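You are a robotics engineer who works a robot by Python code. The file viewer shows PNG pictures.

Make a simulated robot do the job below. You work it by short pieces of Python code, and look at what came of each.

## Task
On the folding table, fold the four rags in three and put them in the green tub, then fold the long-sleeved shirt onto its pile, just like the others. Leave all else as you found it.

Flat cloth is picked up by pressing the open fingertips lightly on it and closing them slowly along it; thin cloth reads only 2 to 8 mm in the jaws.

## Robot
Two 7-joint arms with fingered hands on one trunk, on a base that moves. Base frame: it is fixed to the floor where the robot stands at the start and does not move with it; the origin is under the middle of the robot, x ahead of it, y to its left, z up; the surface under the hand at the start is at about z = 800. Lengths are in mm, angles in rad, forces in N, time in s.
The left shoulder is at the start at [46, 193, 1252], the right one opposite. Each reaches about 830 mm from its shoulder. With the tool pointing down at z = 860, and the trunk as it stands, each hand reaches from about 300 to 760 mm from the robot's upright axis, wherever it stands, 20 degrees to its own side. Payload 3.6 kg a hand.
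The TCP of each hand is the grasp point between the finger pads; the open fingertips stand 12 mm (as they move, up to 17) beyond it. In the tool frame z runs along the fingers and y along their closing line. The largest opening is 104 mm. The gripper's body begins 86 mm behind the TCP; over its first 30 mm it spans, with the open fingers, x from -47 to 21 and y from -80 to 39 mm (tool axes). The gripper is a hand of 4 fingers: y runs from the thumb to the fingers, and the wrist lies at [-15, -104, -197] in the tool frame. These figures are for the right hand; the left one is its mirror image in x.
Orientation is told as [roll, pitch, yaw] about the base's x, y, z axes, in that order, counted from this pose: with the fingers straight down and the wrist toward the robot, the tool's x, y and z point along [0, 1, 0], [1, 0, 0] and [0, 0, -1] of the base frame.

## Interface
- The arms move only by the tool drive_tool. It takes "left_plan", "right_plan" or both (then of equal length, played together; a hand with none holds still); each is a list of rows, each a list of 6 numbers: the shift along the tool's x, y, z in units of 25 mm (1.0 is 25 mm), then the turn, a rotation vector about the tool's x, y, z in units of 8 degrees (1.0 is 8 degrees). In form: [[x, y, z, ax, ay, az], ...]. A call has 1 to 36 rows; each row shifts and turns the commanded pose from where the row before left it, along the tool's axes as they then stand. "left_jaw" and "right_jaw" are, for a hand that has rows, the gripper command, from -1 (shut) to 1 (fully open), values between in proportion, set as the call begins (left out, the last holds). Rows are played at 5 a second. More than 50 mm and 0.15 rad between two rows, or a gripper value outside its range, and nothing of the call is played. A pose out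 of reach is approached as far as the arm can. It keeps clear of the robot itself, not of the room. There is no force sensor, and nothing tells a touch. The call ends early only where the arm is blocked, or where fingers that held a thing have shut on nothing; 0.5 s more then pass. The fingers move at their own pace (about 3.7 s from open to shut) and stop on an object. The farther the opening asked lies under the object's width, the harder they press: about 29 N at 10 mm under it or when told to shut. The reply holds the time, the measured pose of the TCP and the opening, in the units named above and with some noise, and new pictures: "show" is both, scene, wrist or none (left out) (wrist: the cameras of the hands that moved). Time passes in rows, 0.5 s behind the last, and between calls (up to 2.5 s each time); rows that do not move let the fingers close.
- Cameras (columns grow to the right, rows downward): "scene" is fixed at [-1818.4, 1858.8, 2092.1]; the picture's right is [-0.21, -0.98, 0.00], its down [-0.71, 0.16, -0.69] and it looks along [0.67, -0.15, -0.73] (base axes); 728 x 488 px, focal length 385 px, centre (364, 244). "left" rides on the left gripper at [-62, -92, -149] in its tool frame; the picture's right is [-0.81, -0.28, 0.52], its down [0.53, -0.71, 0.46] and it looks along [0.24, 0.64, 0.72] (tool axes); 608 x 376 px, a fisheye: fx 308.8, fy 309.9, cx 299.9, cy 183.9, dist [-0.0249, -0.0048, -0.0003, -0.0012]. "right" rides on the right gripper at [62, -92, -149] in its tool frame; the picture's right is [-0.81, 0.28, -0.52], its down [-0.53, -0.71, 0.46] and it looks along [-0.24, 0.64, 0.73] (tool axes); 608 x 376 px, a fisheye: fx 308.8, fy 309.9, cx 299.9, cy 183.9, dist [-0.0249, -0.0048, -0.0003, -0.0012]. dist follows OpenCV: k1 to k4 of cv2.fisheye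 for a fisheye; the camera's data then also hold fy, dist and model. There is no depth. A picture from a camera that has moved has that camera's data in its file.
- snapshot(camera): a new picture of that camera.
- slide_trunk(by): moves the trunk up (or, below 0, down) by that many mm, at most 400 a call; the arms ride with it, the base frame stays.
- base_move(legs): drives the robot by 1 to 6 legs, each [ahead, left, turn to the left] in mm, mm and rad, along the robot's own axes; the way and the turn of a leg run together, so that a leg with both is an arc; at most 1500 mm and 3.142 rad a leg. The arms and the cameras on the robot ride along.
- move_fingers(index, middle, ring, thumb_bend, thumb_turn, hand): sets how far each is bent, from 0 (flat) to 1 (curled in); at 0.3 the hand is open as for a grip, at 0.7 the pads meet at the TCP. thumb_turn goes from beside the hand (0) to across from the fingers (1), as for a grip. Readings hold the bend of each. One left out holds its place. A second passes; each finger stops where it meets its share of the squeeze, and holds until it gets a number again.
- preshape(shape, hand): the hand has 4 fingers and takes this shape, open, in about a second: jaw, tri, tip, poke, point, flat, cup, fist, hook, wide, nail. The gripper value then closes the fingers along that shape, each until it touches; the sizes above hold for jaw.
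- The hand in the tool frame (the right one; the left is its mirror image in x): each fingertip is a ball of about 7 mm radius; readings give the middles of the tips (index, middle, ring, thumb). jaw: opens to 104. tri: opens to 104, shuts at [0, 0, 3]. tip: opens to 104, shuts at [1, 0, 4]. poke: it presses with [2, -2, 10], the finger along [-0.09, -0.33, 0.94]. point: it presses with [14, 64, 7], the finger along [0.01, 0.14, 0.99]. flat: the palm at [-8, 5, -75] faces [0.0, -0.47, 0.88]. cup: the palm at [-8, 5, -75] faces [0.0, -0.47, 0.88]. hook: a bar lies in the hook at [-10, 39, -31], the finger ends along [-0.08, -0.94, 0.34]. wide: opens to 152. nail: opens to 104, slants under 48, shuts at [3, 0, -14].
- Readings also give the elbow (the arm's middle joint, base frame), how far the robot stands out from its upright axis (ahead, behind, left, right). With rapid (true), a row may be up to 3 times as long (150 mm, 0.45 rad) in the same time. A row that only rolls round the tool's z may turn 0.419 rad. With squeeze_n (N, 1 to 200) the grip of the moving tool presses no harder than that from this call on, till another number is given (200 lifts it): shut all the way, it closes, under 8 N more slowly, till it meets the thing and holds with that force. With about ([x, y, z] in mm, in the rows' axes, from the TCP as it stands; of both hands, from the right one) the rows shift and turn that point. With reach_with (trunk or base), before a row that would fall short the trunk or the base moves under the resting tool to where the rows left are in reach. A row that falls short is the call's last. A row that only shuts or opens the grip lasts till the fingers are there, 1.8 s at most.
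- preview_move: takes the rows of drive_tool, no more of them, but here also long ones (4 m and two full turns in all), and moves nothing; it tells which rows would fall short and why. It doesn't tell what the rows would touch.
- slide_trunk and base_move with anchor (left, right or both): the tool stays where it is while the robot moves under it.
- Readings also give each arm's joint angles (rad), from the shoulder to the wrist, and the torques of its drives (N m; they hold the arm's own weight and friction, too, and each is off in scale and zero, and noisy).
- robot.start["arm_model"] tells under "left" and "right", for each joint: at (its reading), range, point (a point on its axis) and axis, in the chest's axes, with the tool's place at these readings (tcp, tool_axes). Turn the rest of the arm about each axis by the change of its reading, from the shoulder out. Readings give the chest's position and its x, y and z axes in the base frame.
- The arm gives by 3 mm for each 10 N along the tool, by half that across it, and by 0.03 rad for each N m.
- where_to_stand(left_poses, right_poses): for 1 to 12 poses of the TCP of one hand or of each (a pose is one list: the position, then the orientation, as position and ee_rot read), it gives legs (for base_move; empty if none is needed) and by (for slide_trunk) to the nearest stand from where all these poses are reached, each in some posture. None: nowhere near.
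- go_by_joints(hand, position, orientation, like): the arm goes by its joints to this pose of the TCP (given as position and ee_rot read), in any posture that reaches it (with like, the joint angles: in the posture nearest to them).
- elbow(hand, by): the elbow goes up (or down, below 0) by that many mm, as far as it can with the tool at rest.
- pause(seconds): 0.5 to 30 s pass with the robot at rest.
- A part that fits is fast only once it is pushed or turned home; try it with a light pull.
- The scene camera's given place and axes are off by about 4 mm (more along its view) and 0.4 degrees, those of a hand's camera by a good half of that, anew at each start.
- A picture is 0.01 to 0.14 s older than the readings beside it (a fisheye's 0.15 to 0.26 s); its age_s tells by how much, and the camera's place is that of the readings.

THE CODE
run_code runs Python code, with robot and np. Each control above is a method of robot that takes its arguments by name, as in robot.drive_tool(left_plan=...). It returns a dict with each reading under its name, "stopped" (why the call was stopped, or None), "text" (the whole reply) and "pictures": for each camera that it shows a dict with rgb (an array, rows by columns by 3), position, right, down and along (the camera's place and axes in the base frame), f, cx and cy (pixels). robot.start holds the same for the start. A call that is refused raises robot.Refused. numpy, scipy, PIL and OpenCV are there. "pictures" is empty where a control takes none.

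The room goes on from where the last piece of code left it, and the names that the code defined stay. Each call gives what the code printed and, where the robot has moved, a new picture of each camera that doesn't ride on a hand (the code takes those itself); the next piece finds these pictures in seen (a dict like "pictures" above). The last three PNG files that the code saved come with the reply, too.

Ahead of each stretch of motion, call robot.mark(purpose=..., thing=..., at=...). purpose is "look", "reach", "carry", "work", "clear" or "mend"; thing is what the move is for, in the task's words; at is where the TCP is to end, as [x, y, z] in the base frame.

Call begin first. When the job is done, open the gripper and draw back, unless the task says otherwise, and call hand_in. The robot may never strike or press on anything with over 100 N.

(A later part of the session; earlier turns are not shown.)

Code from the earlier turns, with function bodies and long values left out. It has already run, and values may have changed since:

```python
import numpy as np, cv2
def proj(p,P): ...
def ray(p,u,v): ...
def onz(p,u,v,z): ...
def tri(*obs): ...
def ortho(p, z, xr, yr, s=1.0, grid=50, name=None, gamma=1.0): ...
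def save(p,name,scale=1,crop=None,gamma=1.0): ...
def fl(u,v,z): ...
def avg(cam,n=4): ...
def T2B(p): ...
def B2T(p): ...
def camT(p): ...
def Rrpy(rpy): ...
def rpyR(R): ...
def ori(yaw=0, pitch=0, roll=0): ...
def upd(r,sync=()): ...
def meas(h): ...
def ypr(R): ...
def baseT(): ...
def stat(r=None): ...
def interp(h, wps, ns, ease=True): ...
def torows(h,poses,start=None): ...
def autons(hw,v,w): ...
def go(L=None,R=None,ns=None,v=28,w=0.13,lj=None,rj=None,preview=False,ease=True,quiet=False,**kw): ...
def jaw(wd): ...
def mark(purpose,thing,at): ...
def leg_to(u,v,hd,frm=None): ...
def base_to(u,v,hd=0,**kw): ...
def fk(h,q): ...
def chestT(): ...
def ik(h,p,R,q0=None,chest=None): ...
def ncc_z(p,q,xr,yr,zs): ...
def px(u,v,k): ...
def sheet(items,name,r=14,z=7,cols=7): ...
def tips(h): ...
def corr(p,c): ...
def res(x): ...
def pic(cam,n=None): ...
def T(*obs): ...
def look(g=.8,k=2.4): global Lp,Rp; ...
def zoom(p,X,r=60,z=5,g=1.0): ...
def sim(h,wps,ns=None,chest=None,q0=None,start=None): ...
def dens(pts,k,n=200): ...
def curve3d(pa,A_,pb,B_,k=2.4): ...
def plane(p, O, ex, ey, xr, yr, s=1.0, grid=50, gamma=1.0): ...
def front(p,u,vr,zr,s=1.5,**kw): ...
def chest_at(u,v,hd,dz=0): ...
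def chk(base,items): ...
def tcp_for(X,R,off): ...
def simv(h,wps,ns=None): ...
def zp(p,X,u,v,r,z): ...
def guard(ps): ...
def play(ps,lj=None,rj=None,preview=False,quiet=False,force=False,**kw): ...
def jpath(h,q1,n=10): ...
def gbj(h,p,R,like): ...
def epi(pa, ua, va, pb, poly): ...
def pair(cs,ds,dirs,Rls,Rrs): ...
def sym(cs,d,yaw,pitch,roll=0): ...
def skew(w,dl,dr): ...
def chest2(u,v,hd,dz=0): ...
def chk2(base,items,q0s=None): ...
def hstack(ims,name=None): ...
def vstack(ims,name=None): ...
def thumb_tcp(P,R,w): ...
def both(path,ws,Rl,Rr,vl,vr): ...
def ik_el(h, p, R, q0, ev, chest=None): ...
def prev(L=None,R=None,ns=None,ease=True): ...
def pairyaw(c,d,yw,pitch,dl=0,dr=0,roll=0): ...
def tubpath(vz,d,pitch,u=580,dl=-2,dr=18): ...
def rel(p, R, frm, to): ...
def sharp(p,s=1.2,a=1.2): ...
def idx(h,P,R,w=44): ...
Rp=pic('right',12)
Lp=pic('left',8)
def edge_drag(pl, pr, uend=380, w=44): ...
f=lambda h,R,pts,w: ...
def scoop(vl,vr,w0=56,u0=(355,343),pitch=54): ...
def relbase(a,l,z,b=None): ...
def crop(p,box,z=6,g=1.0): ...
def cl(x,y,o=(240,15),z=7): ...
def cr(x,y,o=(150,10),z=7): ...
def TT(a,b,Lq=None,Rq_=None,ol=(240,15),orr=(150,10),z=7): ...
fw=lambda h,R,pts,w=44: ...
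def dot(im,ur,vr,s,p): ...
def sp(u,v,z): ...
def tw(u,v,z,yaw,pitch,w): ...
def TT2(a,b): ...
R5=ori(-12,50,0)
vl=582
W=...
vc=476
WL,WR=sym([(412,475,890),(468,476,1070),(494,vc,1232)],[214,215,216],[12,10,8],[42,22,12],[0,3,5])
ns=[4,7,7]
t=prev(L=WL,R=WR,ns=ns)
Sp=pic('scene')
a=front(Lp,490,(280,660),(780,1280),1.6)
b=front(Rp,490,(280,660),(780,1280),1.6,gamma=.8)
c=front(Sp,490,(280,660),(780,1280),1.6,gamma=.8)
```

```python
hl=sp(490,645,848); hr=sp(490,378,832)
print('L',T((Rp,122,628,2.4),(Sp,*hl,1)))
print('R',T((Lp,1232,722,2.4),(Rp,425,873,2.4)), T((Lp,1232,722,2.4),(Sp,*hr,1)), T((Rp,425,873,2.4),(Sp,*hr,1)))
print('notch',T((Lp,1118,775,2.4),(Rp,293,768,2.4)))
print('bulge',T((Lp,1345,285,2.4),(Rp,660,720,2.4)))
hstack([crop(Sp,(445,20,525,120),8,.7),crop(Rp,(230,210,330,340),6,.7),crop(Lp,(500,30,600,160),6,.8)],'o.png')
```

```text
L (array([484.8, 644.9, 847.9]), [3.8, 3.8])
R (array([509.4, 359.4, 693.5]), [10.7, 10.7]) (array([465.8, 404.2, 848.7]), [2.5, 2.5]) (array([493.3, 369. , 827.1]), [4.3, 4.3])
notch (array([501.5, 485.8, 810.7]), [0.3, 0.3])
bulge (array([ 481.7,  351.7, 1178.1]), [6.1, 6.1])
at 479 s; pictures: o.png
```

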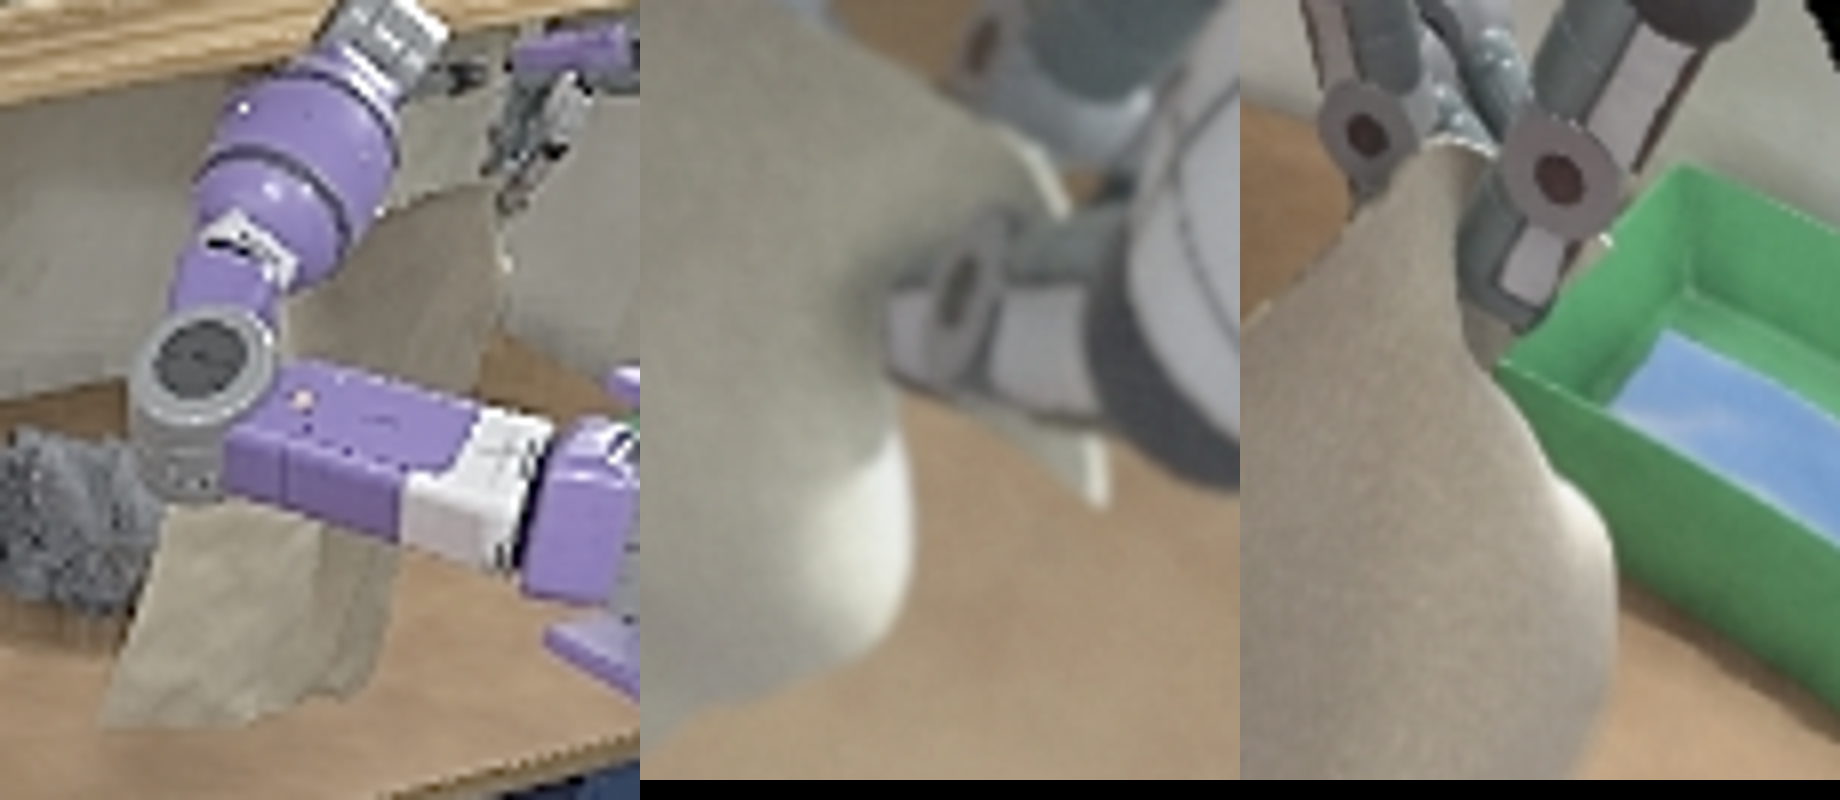

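```python
mark('work','cream rag',(372,vc,1100))
pth=[(496,1207),(465,1190),(432,1185),(398,1143),(372,1100)]
W=skew(sym([(u,vc,z) for u,z in pth],[222,226,226,226,226],8,[12,12,14,16,18],5),(0,0,-9),(0,0,9))
ns=[3,3,3,4,4]
t=prev(L=W[0],R=W[1],ns=ns); print(t[:60])
if t.startswith('every'):
    go(L=W[0],R=W[1],ns=ns)
look(1.0); Sp=pic('scene')
a=ortho(Sp,803,(330,620),(280,720),1.7,gamma=.7);b=ortho(Lp,803,(330,620),(280,720),1.7)
hstack([a,b],'o.png')
```

```text
every row is in reach
left fingertips at the last pose, as n
left [ 372.1  588.6 1090.7] ypr [-8.2 17.6 -5.1] err [ 0.1 -0.4 -0.3] w 0.0 elbow [ 132.  910. 1176.] q [ 1.44  0.96 -1.09  2.39  0.61 -1.37  1.2 ]
right [ 371.1  362.4 1108.6] ypr [ 8.1 17.9  5.2] err [-0.9 -0.6 -0.4] w 0.0 elbow [ 133.   54. 1151.] q [ 1.32  0.9  -0.87  2.4   0.64 -1.47  1.09]
t 483.0 base [-9.98170e+01  4.80327e+02  2.00000e-03] chest [ -73.  477. 1259.]
at 484 s; pictures: scene, l.png, r.png, o.png
```

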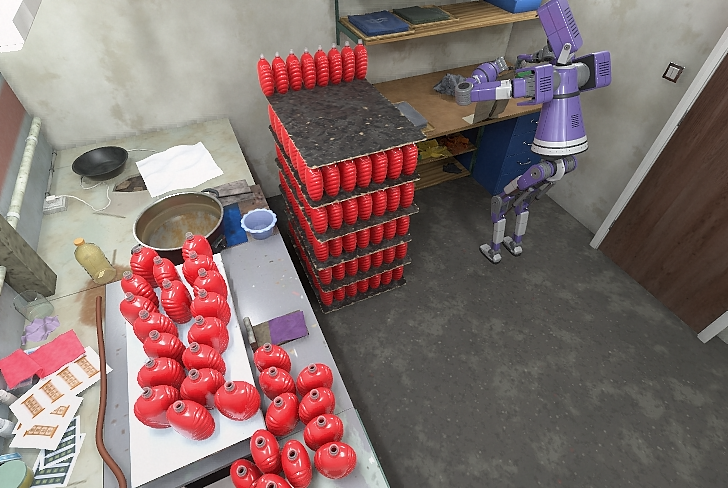

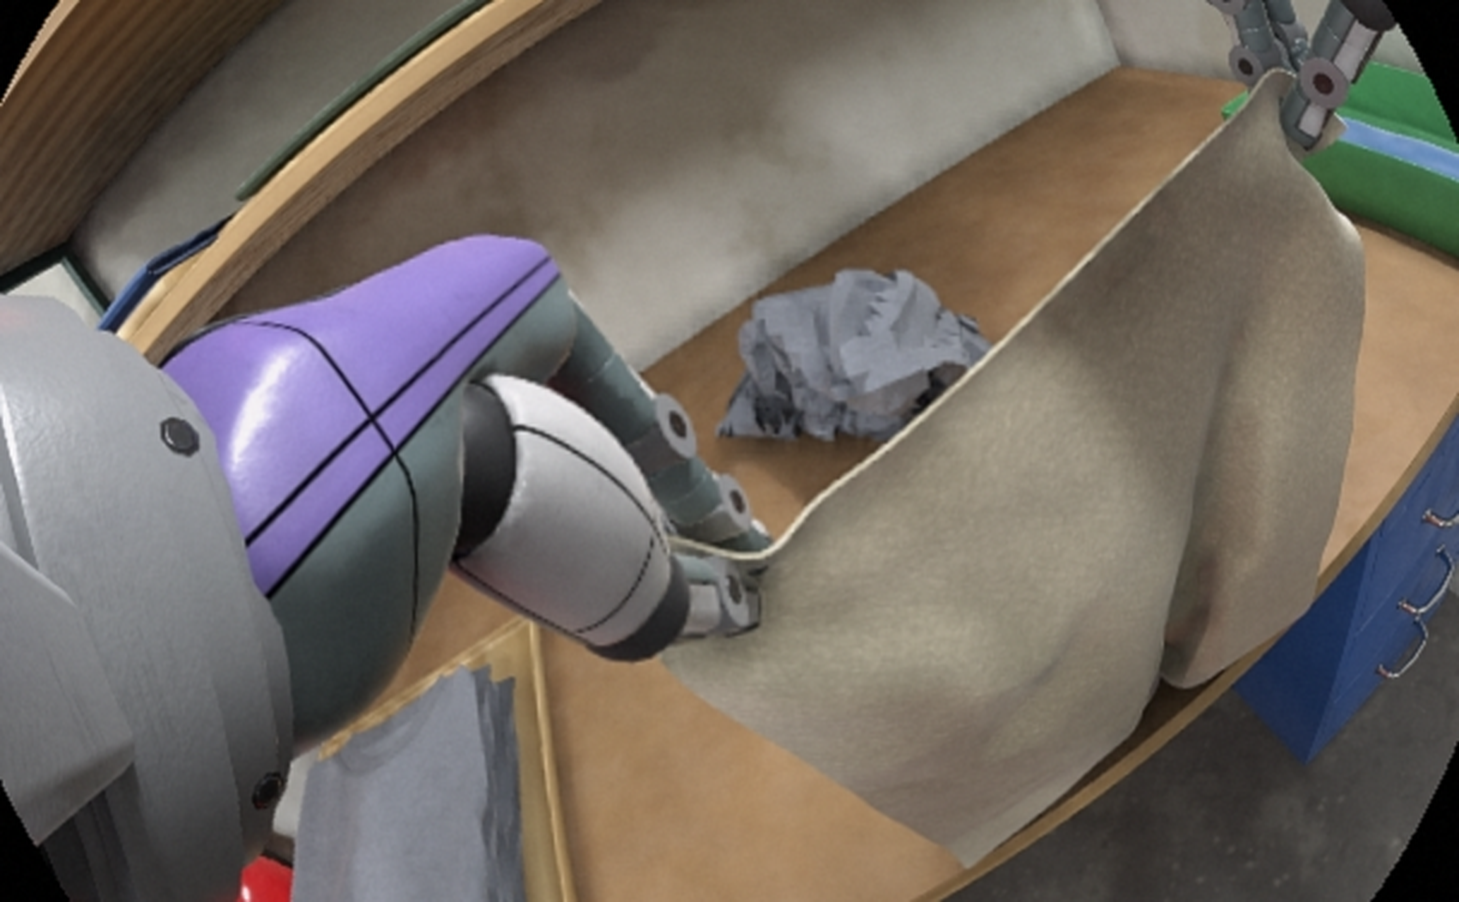

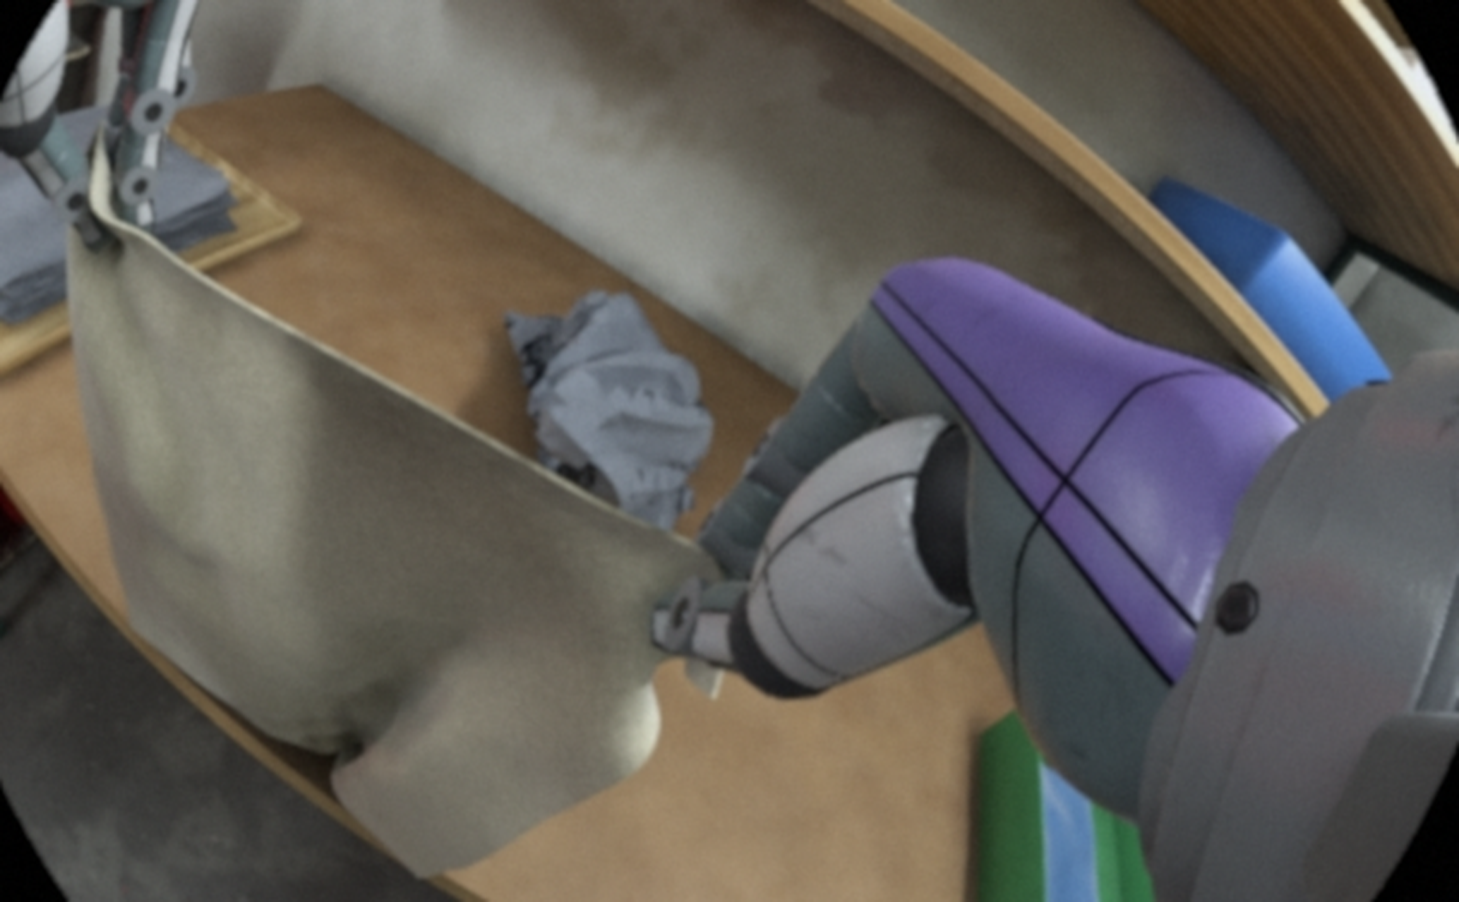

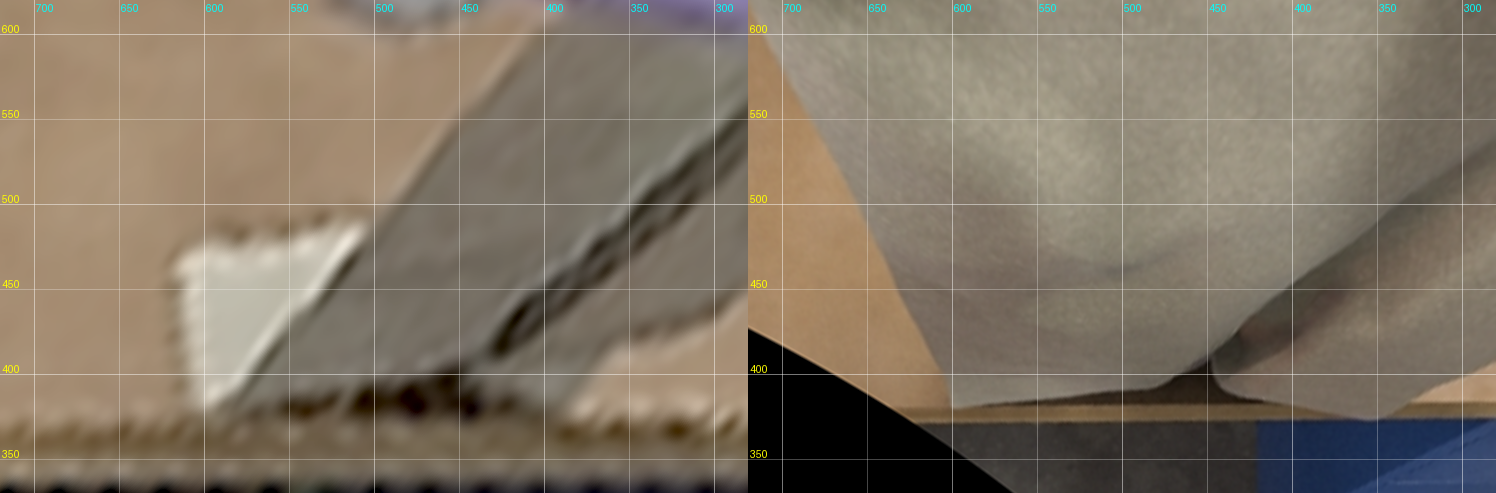

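```python
print('kink',T((Lp,1165,645,2.4),(Rp,350,748,2.4)))
print('rb',T((Lp,1297,620,2.4),(Rp,425,878,2.4)))
print('lb',T((Lp,965,866,2.4),(Rp,130,625,2.4)))
print('lobe',T((Lp,1172,686,2.4),(Rp,335,785,2.4)))
a=front(Lp,378,(280,660),(780,1150),1.7); b=front(Rp,378,(280,660),(780,1150),1.7,gamma=.8)
hstack([a,b,crop(Sp,(450,60,530,135),8,.7)],'o.png')
```

```text
kink (array([402.8, 444.7, 841. ]), [2.2, 2.2])
rb (array([365. , 373.2, 826. ]), [0.1, 0.1])
lb (array([374.9, 598.2, 819.4]), [1.0, 1.0])
lobe (array([396.1, 445.1, 798.3]), [4.2, 4.2])
at 484 s; pictures: o.png
```

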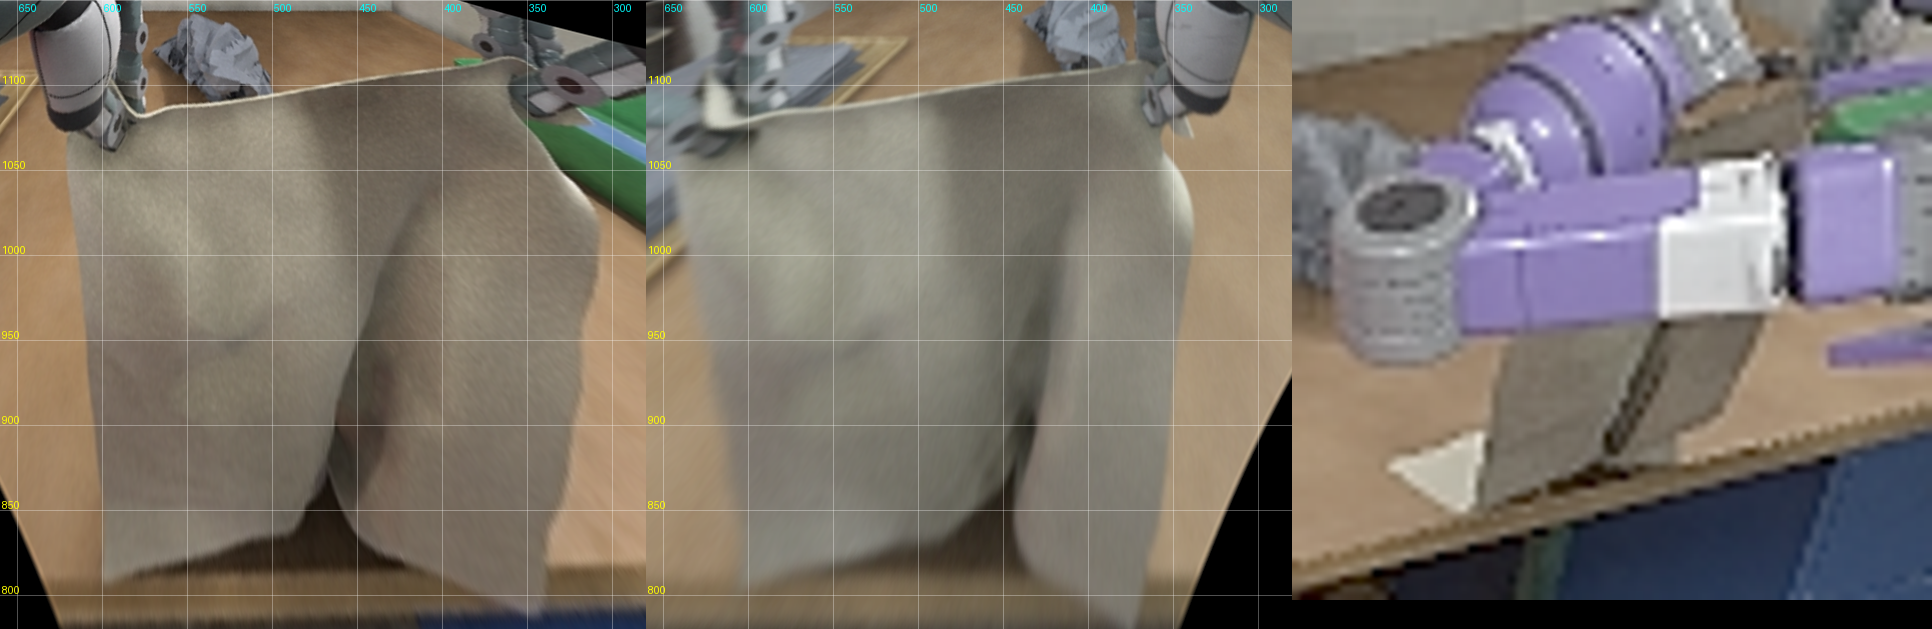

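```python
mark('mend','cream rag',(540,vc,1225))
def pw(pts,d,yl,yr,pitch,rl,rr,dl=(0,0,0),dr=(0,0,0),v=None):
    n=len(pts); g=lambda x: list(x) if np.ndim(x) else [x]*n
    d,yl,yr,pitch,rl,rr=map(g,(d,yl,yr,pitch,rl,rr)); v=vc if v is None else v
    wl=[(np.array([u,v+d[i]/2,z],float),ori(yl[i],pitch[i],rl[i])) for i,(u,z) in enumerate(pts)]
    wr=[(np.array([u,v-d[i]/2,z],float),ori(yr[i],pitch[i],rr[i])) for i,(u,z) in enumerate(pts)]
    return skew((wl,wr),dl,dr)
W=pw([(440,1170),(535,1226)],[224,222],-8,8,[16,14],[-12,-20],[-10,-24],(0,0,-7),(0,0,7))
ns=[5,6]
t=prev(L=W[0],R=W[1],ns=ns); print(t[:160]); sim('left',W[0],ns); sim('right',W[1],ns)
if t.startswith('every'):
    go(L=W[0],R=W[1],ns=ns)
look(1.0); Sp=pic('scene')
a=front(Lp,532,(280,660),(780,1280),1.6); b=front(Rp,532,(280,660),(780,1280),1.6,gamma=.8); c=front(Sp,532,(280,660),(780,1280),1.6,gamma=.8)
hstack([a,b,c],'o.png')
```

```text
every row is in reach
left fingertips at the last pose, as now bent (base frame): [[412.0, 673.0, 1217.0], [412.0, 691.0, 1210.0], [411.0, 706.0, 1208.0], [402.
left maxerr 0.0 q [ 1.74  0.67 -0.93  1.54  1.14 -1.18  0.7 ] elbow [ 205.  845. 1228.] v range 845.0 912.0 zmin 1179.0 wrist [ 442.  667. 1337.]
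right maxerr 0.0 q [ 1.89  0.39 -1.11  1.53  0.58 -1.69  0.6 ] elbow [ 244.  189. 1262.] v range 65.0 189.0 zmin 1155.0 wrist [ 425.  399. 1358.]
left [ 535.   587.2 1218.6] ypr [ -8.1  13.9 -19.8] err [-0.   0.2 -0.4] w 0.0 elbow [ 204.  845. 1228.] q [ 1.75  0.67 -0.94  1.54  1.14 -1.18  0.7 ]
right [ 534.5  363.7 1232.9] ypr [  8.2  14.1 -23.9] err [-0.5 -1.3 -0.1] w 0.0 elbow [ 244.  188. 1259.] q [ 1.88  0.39 -1.09  1.54  0.57 -1.7   0.59]
t 486.9 base [-9.98170e+01  4.80327e+02  2.00000e-03] chest [ -73.  477. 1259.]
at 488 s; pictures: scene, l.png, r.png, o.png
```

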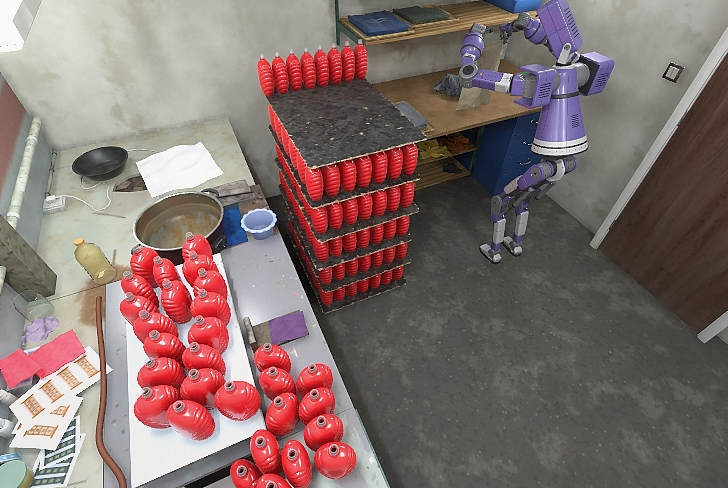

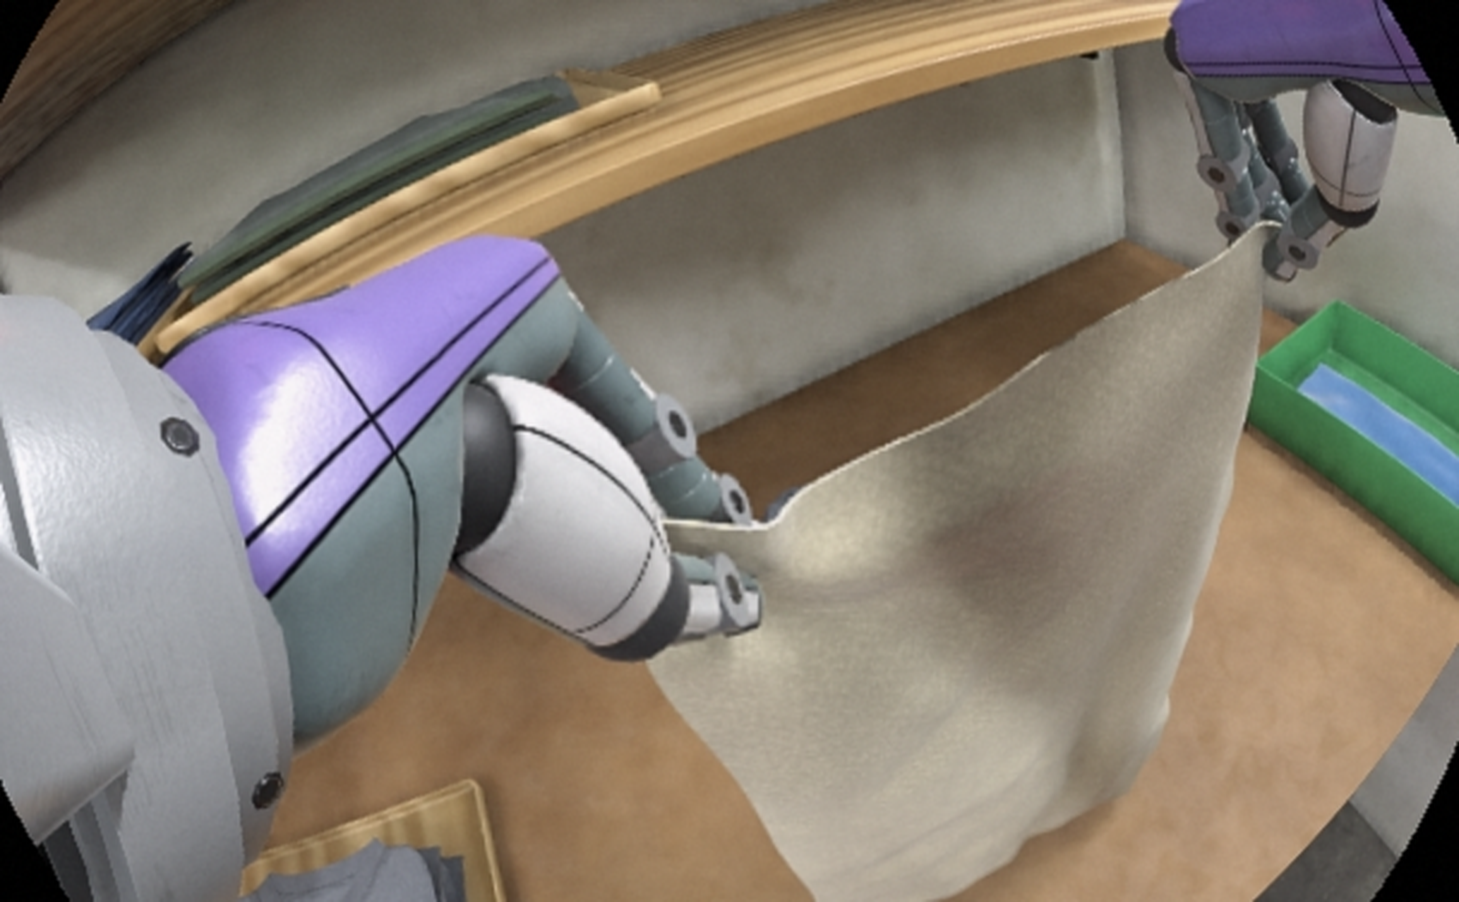

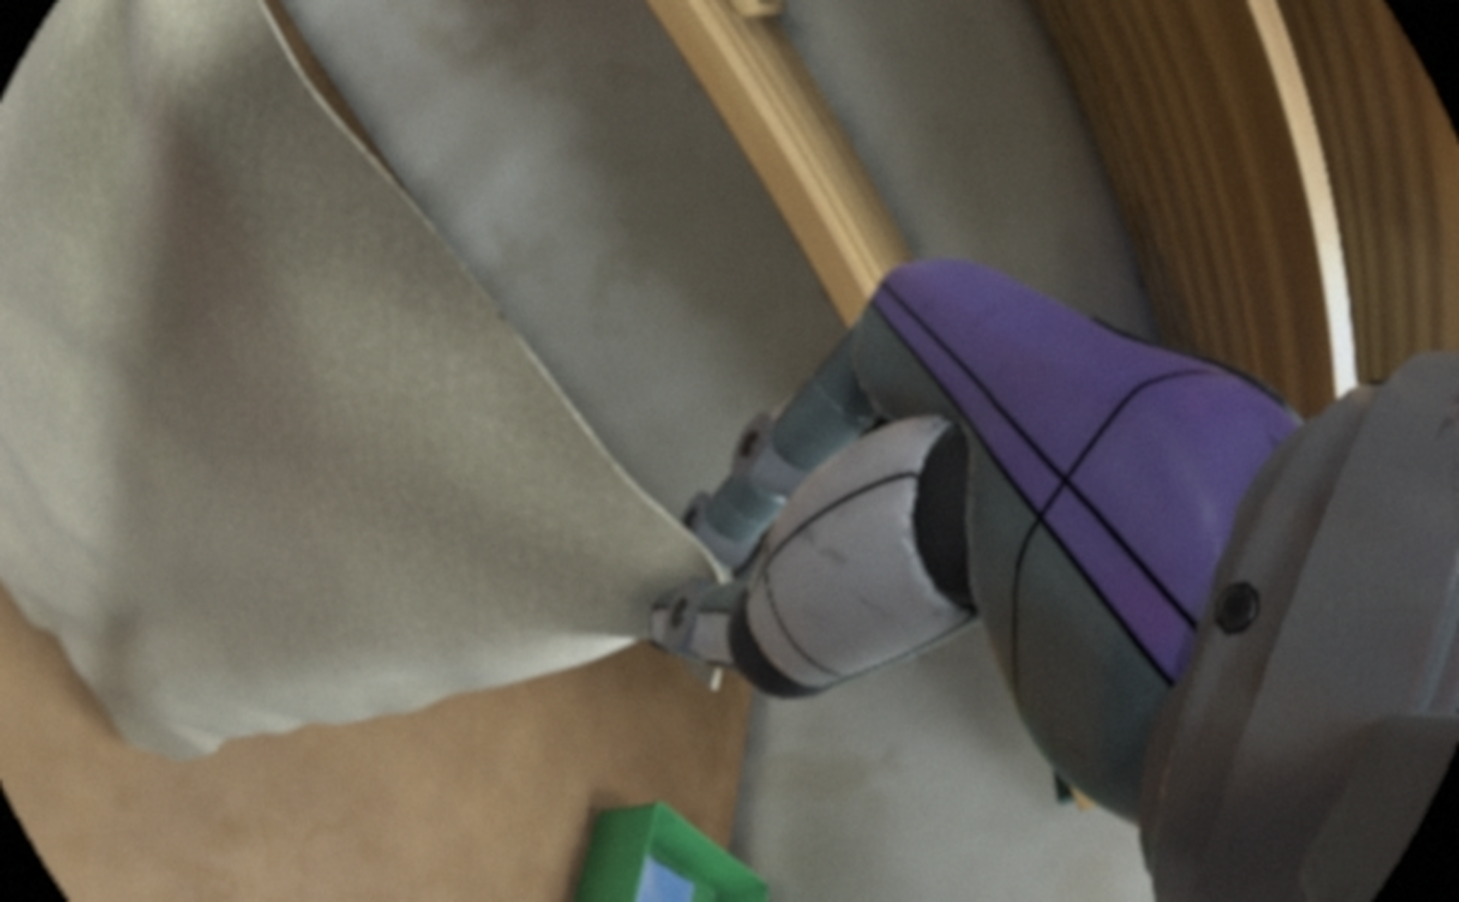

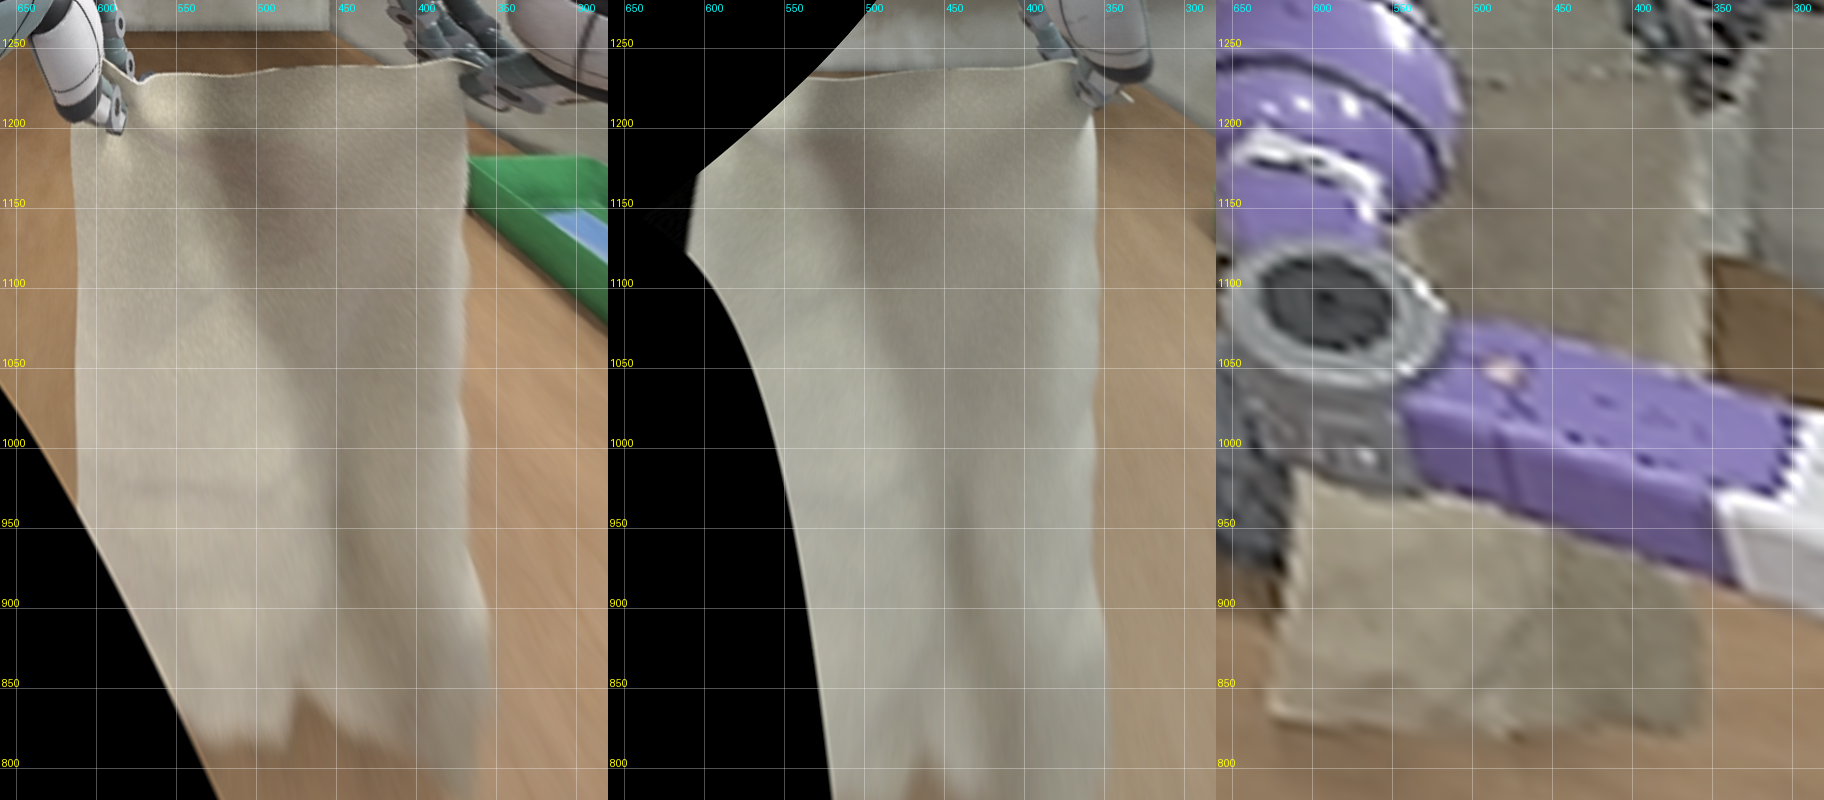

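```python
mark('work','cream rag',(374,vc,1148))
W=pw([(528,1200),(495,1184),(450,1168),(410,1157),(378,1149)],224,-8,8,[14,14,15,17,19],-18,-22,(0,0,-6),(0,0,6))
ns=[3,3,3,3,3]
t=prev(L=W[0],R=W[1],ns=ns); print(t[:160]); sim('left',W[0],ns); sim('right',W[1],ns)
if t.startswith('every'):
    go(L=W[0],R=W[1],ns=ns)
look(1.0); Sp=pic('scene')
a=ortho(Sp,803,(330,620),(280,720),1.7,gamma=.7);b=ortho(Lp,803,(330,620),(280,720),1.7)
hstack([a,b],'o.png')
```

```text
every row is in reach
left fingertips at the last pose, as now bent (base frame): [[258.0, 644.0, 1142.0], [259.0, 661.0, 1135.0], [257.0, 677.0, 1134.0], [248.
left maxerr 0.0 q [ 1.44  1.06 -0.91  2.35  0.86 -1.15  1.17] elbow [ 109.  930. 1190.] v range 846.0 930.0 zmin 1190.0 wrist [ 274.  665. 1253.]
right maxerr 0.0 q [ 1.7   0.61 -1.17  2.32  0.51 -2.01  1.02] elbow [ 213.  127. 1207.] v range 127.0 187.0 zmin 1200.0 wrist [ 257.  391. 1271.]
left [ 377.7  589.3 1141.8] ypr [ -7.8  19.  -18.2] err [-0.3  1.3 -1.2] w 0.0 elbow [ 107.  931. 1190.] q [ 1.44  1.07 -0.92  2.35  0.86 -1.14  1.17]
right [ 377.5  363.1 1154.2] ypr [  8.2  18.9 -22. ] err [-0.5 -0.9 -0.8] w 0.0 elbow [ 212.  120. 1225.] q [ 1.77  0.64 -1.25  2.33  0.56 -1.97  1.08]
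t 492.6 base [-9.98170e+01  4.80327e+02  2.00000e-03] chest [ -72.  477. 1259.]
at 493 s; pictures: scene, l.png, r.png, o.png
```

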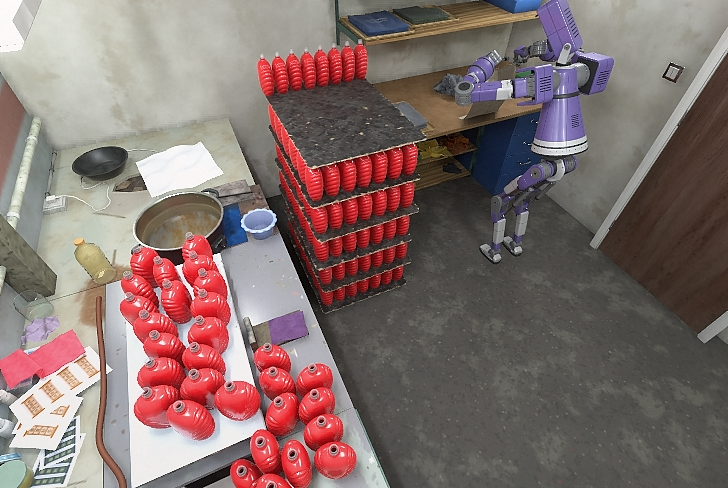

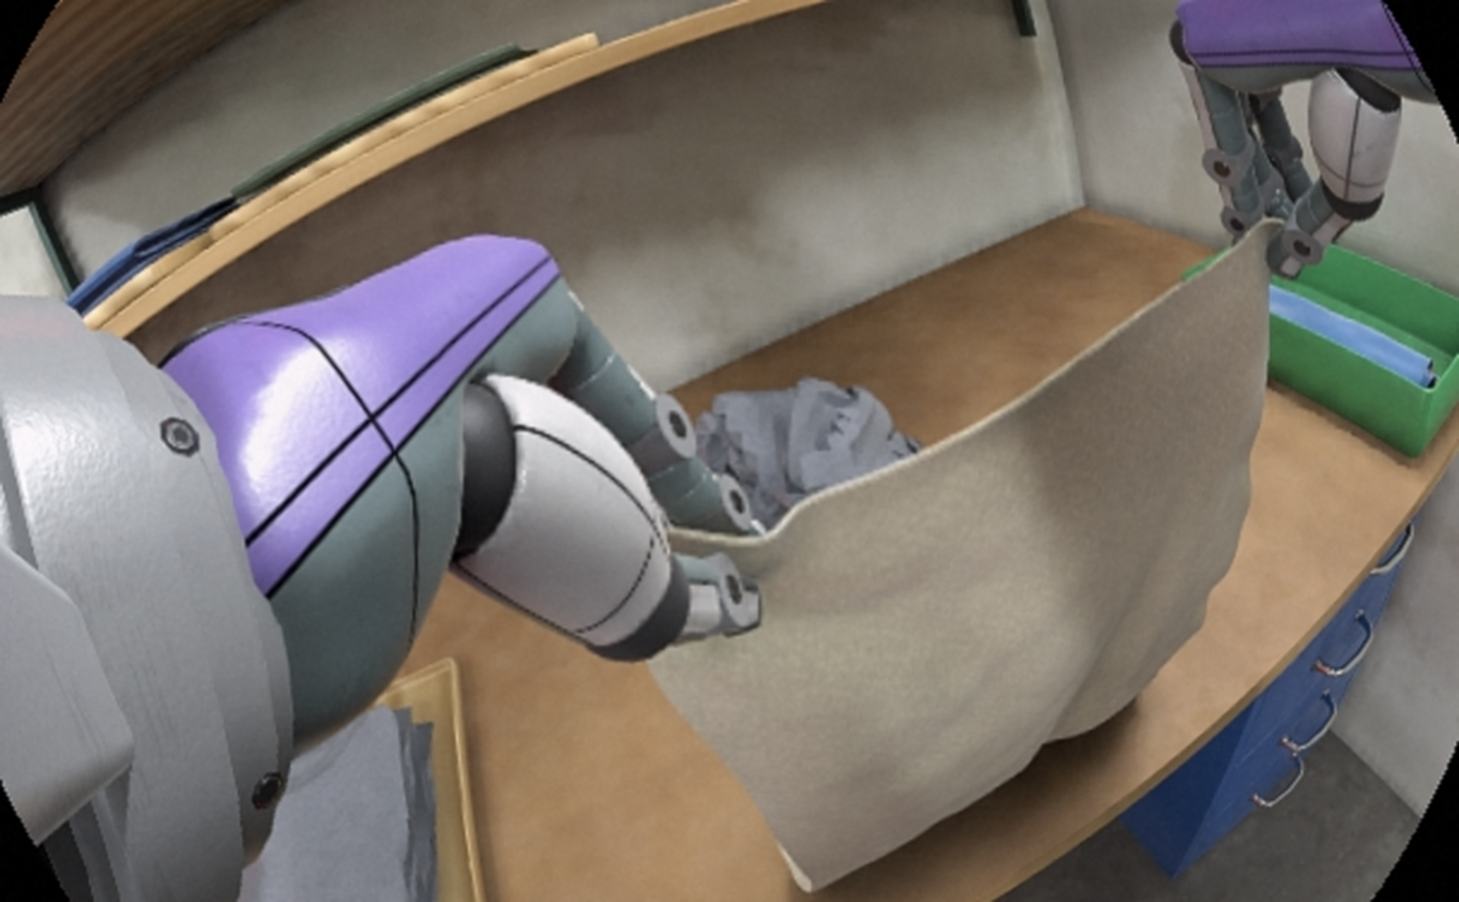

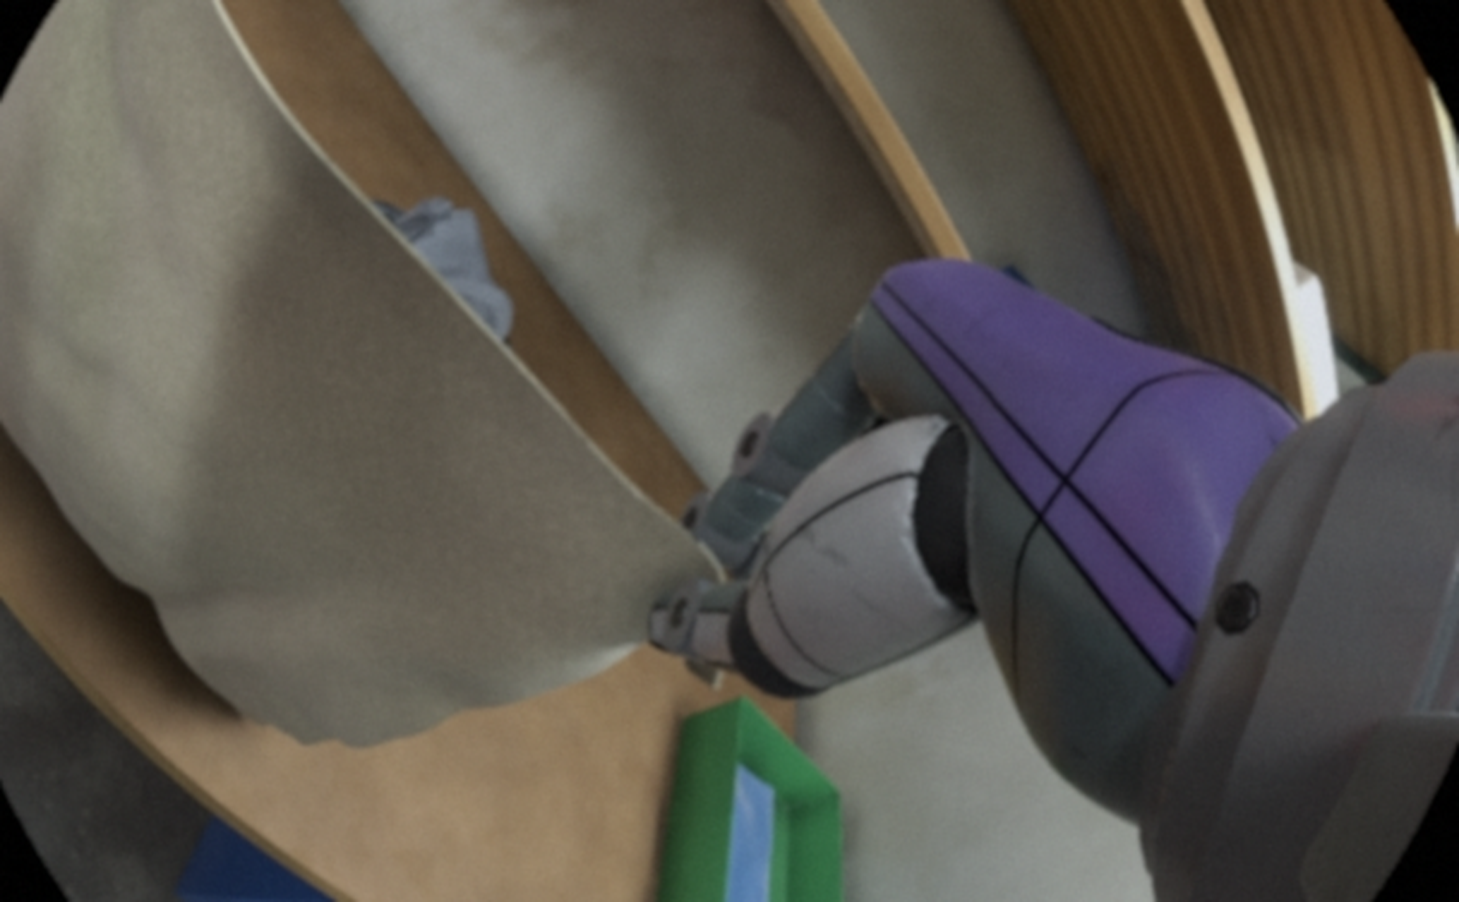

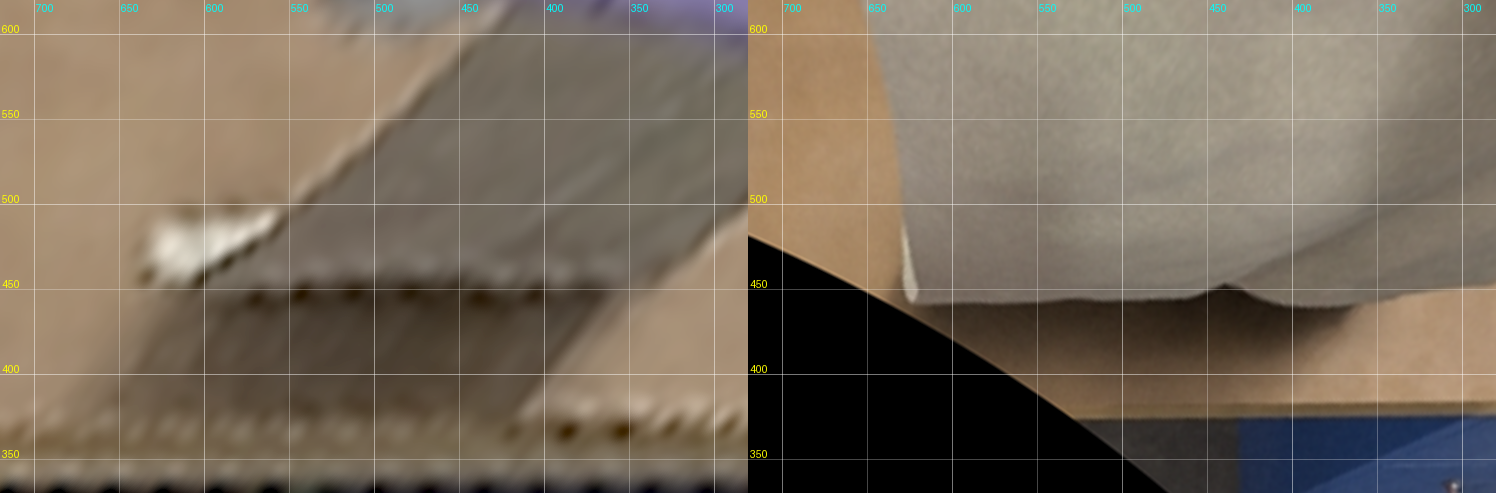

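```python
mark('work','cream rag',(496,vc,948))
W=pw([(372,1095),(391,1068),(432,1030),(477,986),(496,948)],224,-8,8,[19,18,16,16,18],-17,[-20,-20,-19,-18,-18],(0,0,-6),(0,0,6))
ns=[4,2,3,4,3]
t=prev(L=W[0],R=W[1],ns=ns); print(t[:160])
if t.startswith('every'):
    go(L=W[0],R=W[1],ns=ns)
look(1.0); Sp=pic('scene')
a=ortho(Lp,806,(300,560),(290,670),2);b=ortho(Rp,806,(300,560),(290,670),2,gamma=.8)
hstack([a,b],'o.png')
```

```text
every row is in reach
left fingertips at the last pose, as now bent (base frame): [[374.0, 667.0, 940.0], [374.0, 685.0, 934.0], [372.0, 700.0, 933.0], [363.0, 
left [495.7 588.9 941.3] ypr [ -8.1  17.7 -17.1] err [-0.3  0.9 -0.7] w 0.0 elbow [ 135.  872. 1108.] q [ 1.2   0.79 -1.13  1.7   0.54 -0.65  1.01]
right [495.5 363.7 953.9] ypr [  7.9  18.  -18. ] err [-0.5 -0.3 -0.1] w 0.0 elbow [ 197.  134. 1140.] q [ 1.48  0.59 -1.49  1.76  0.18 -1.33  1.16]
t 497.1 base [-9.98170e+01  4.80327e+02  2.00000e-03] chest [ -73.  477. 1259.]
at 497 s; pictures: scene, l.png, r.png, o.png
```

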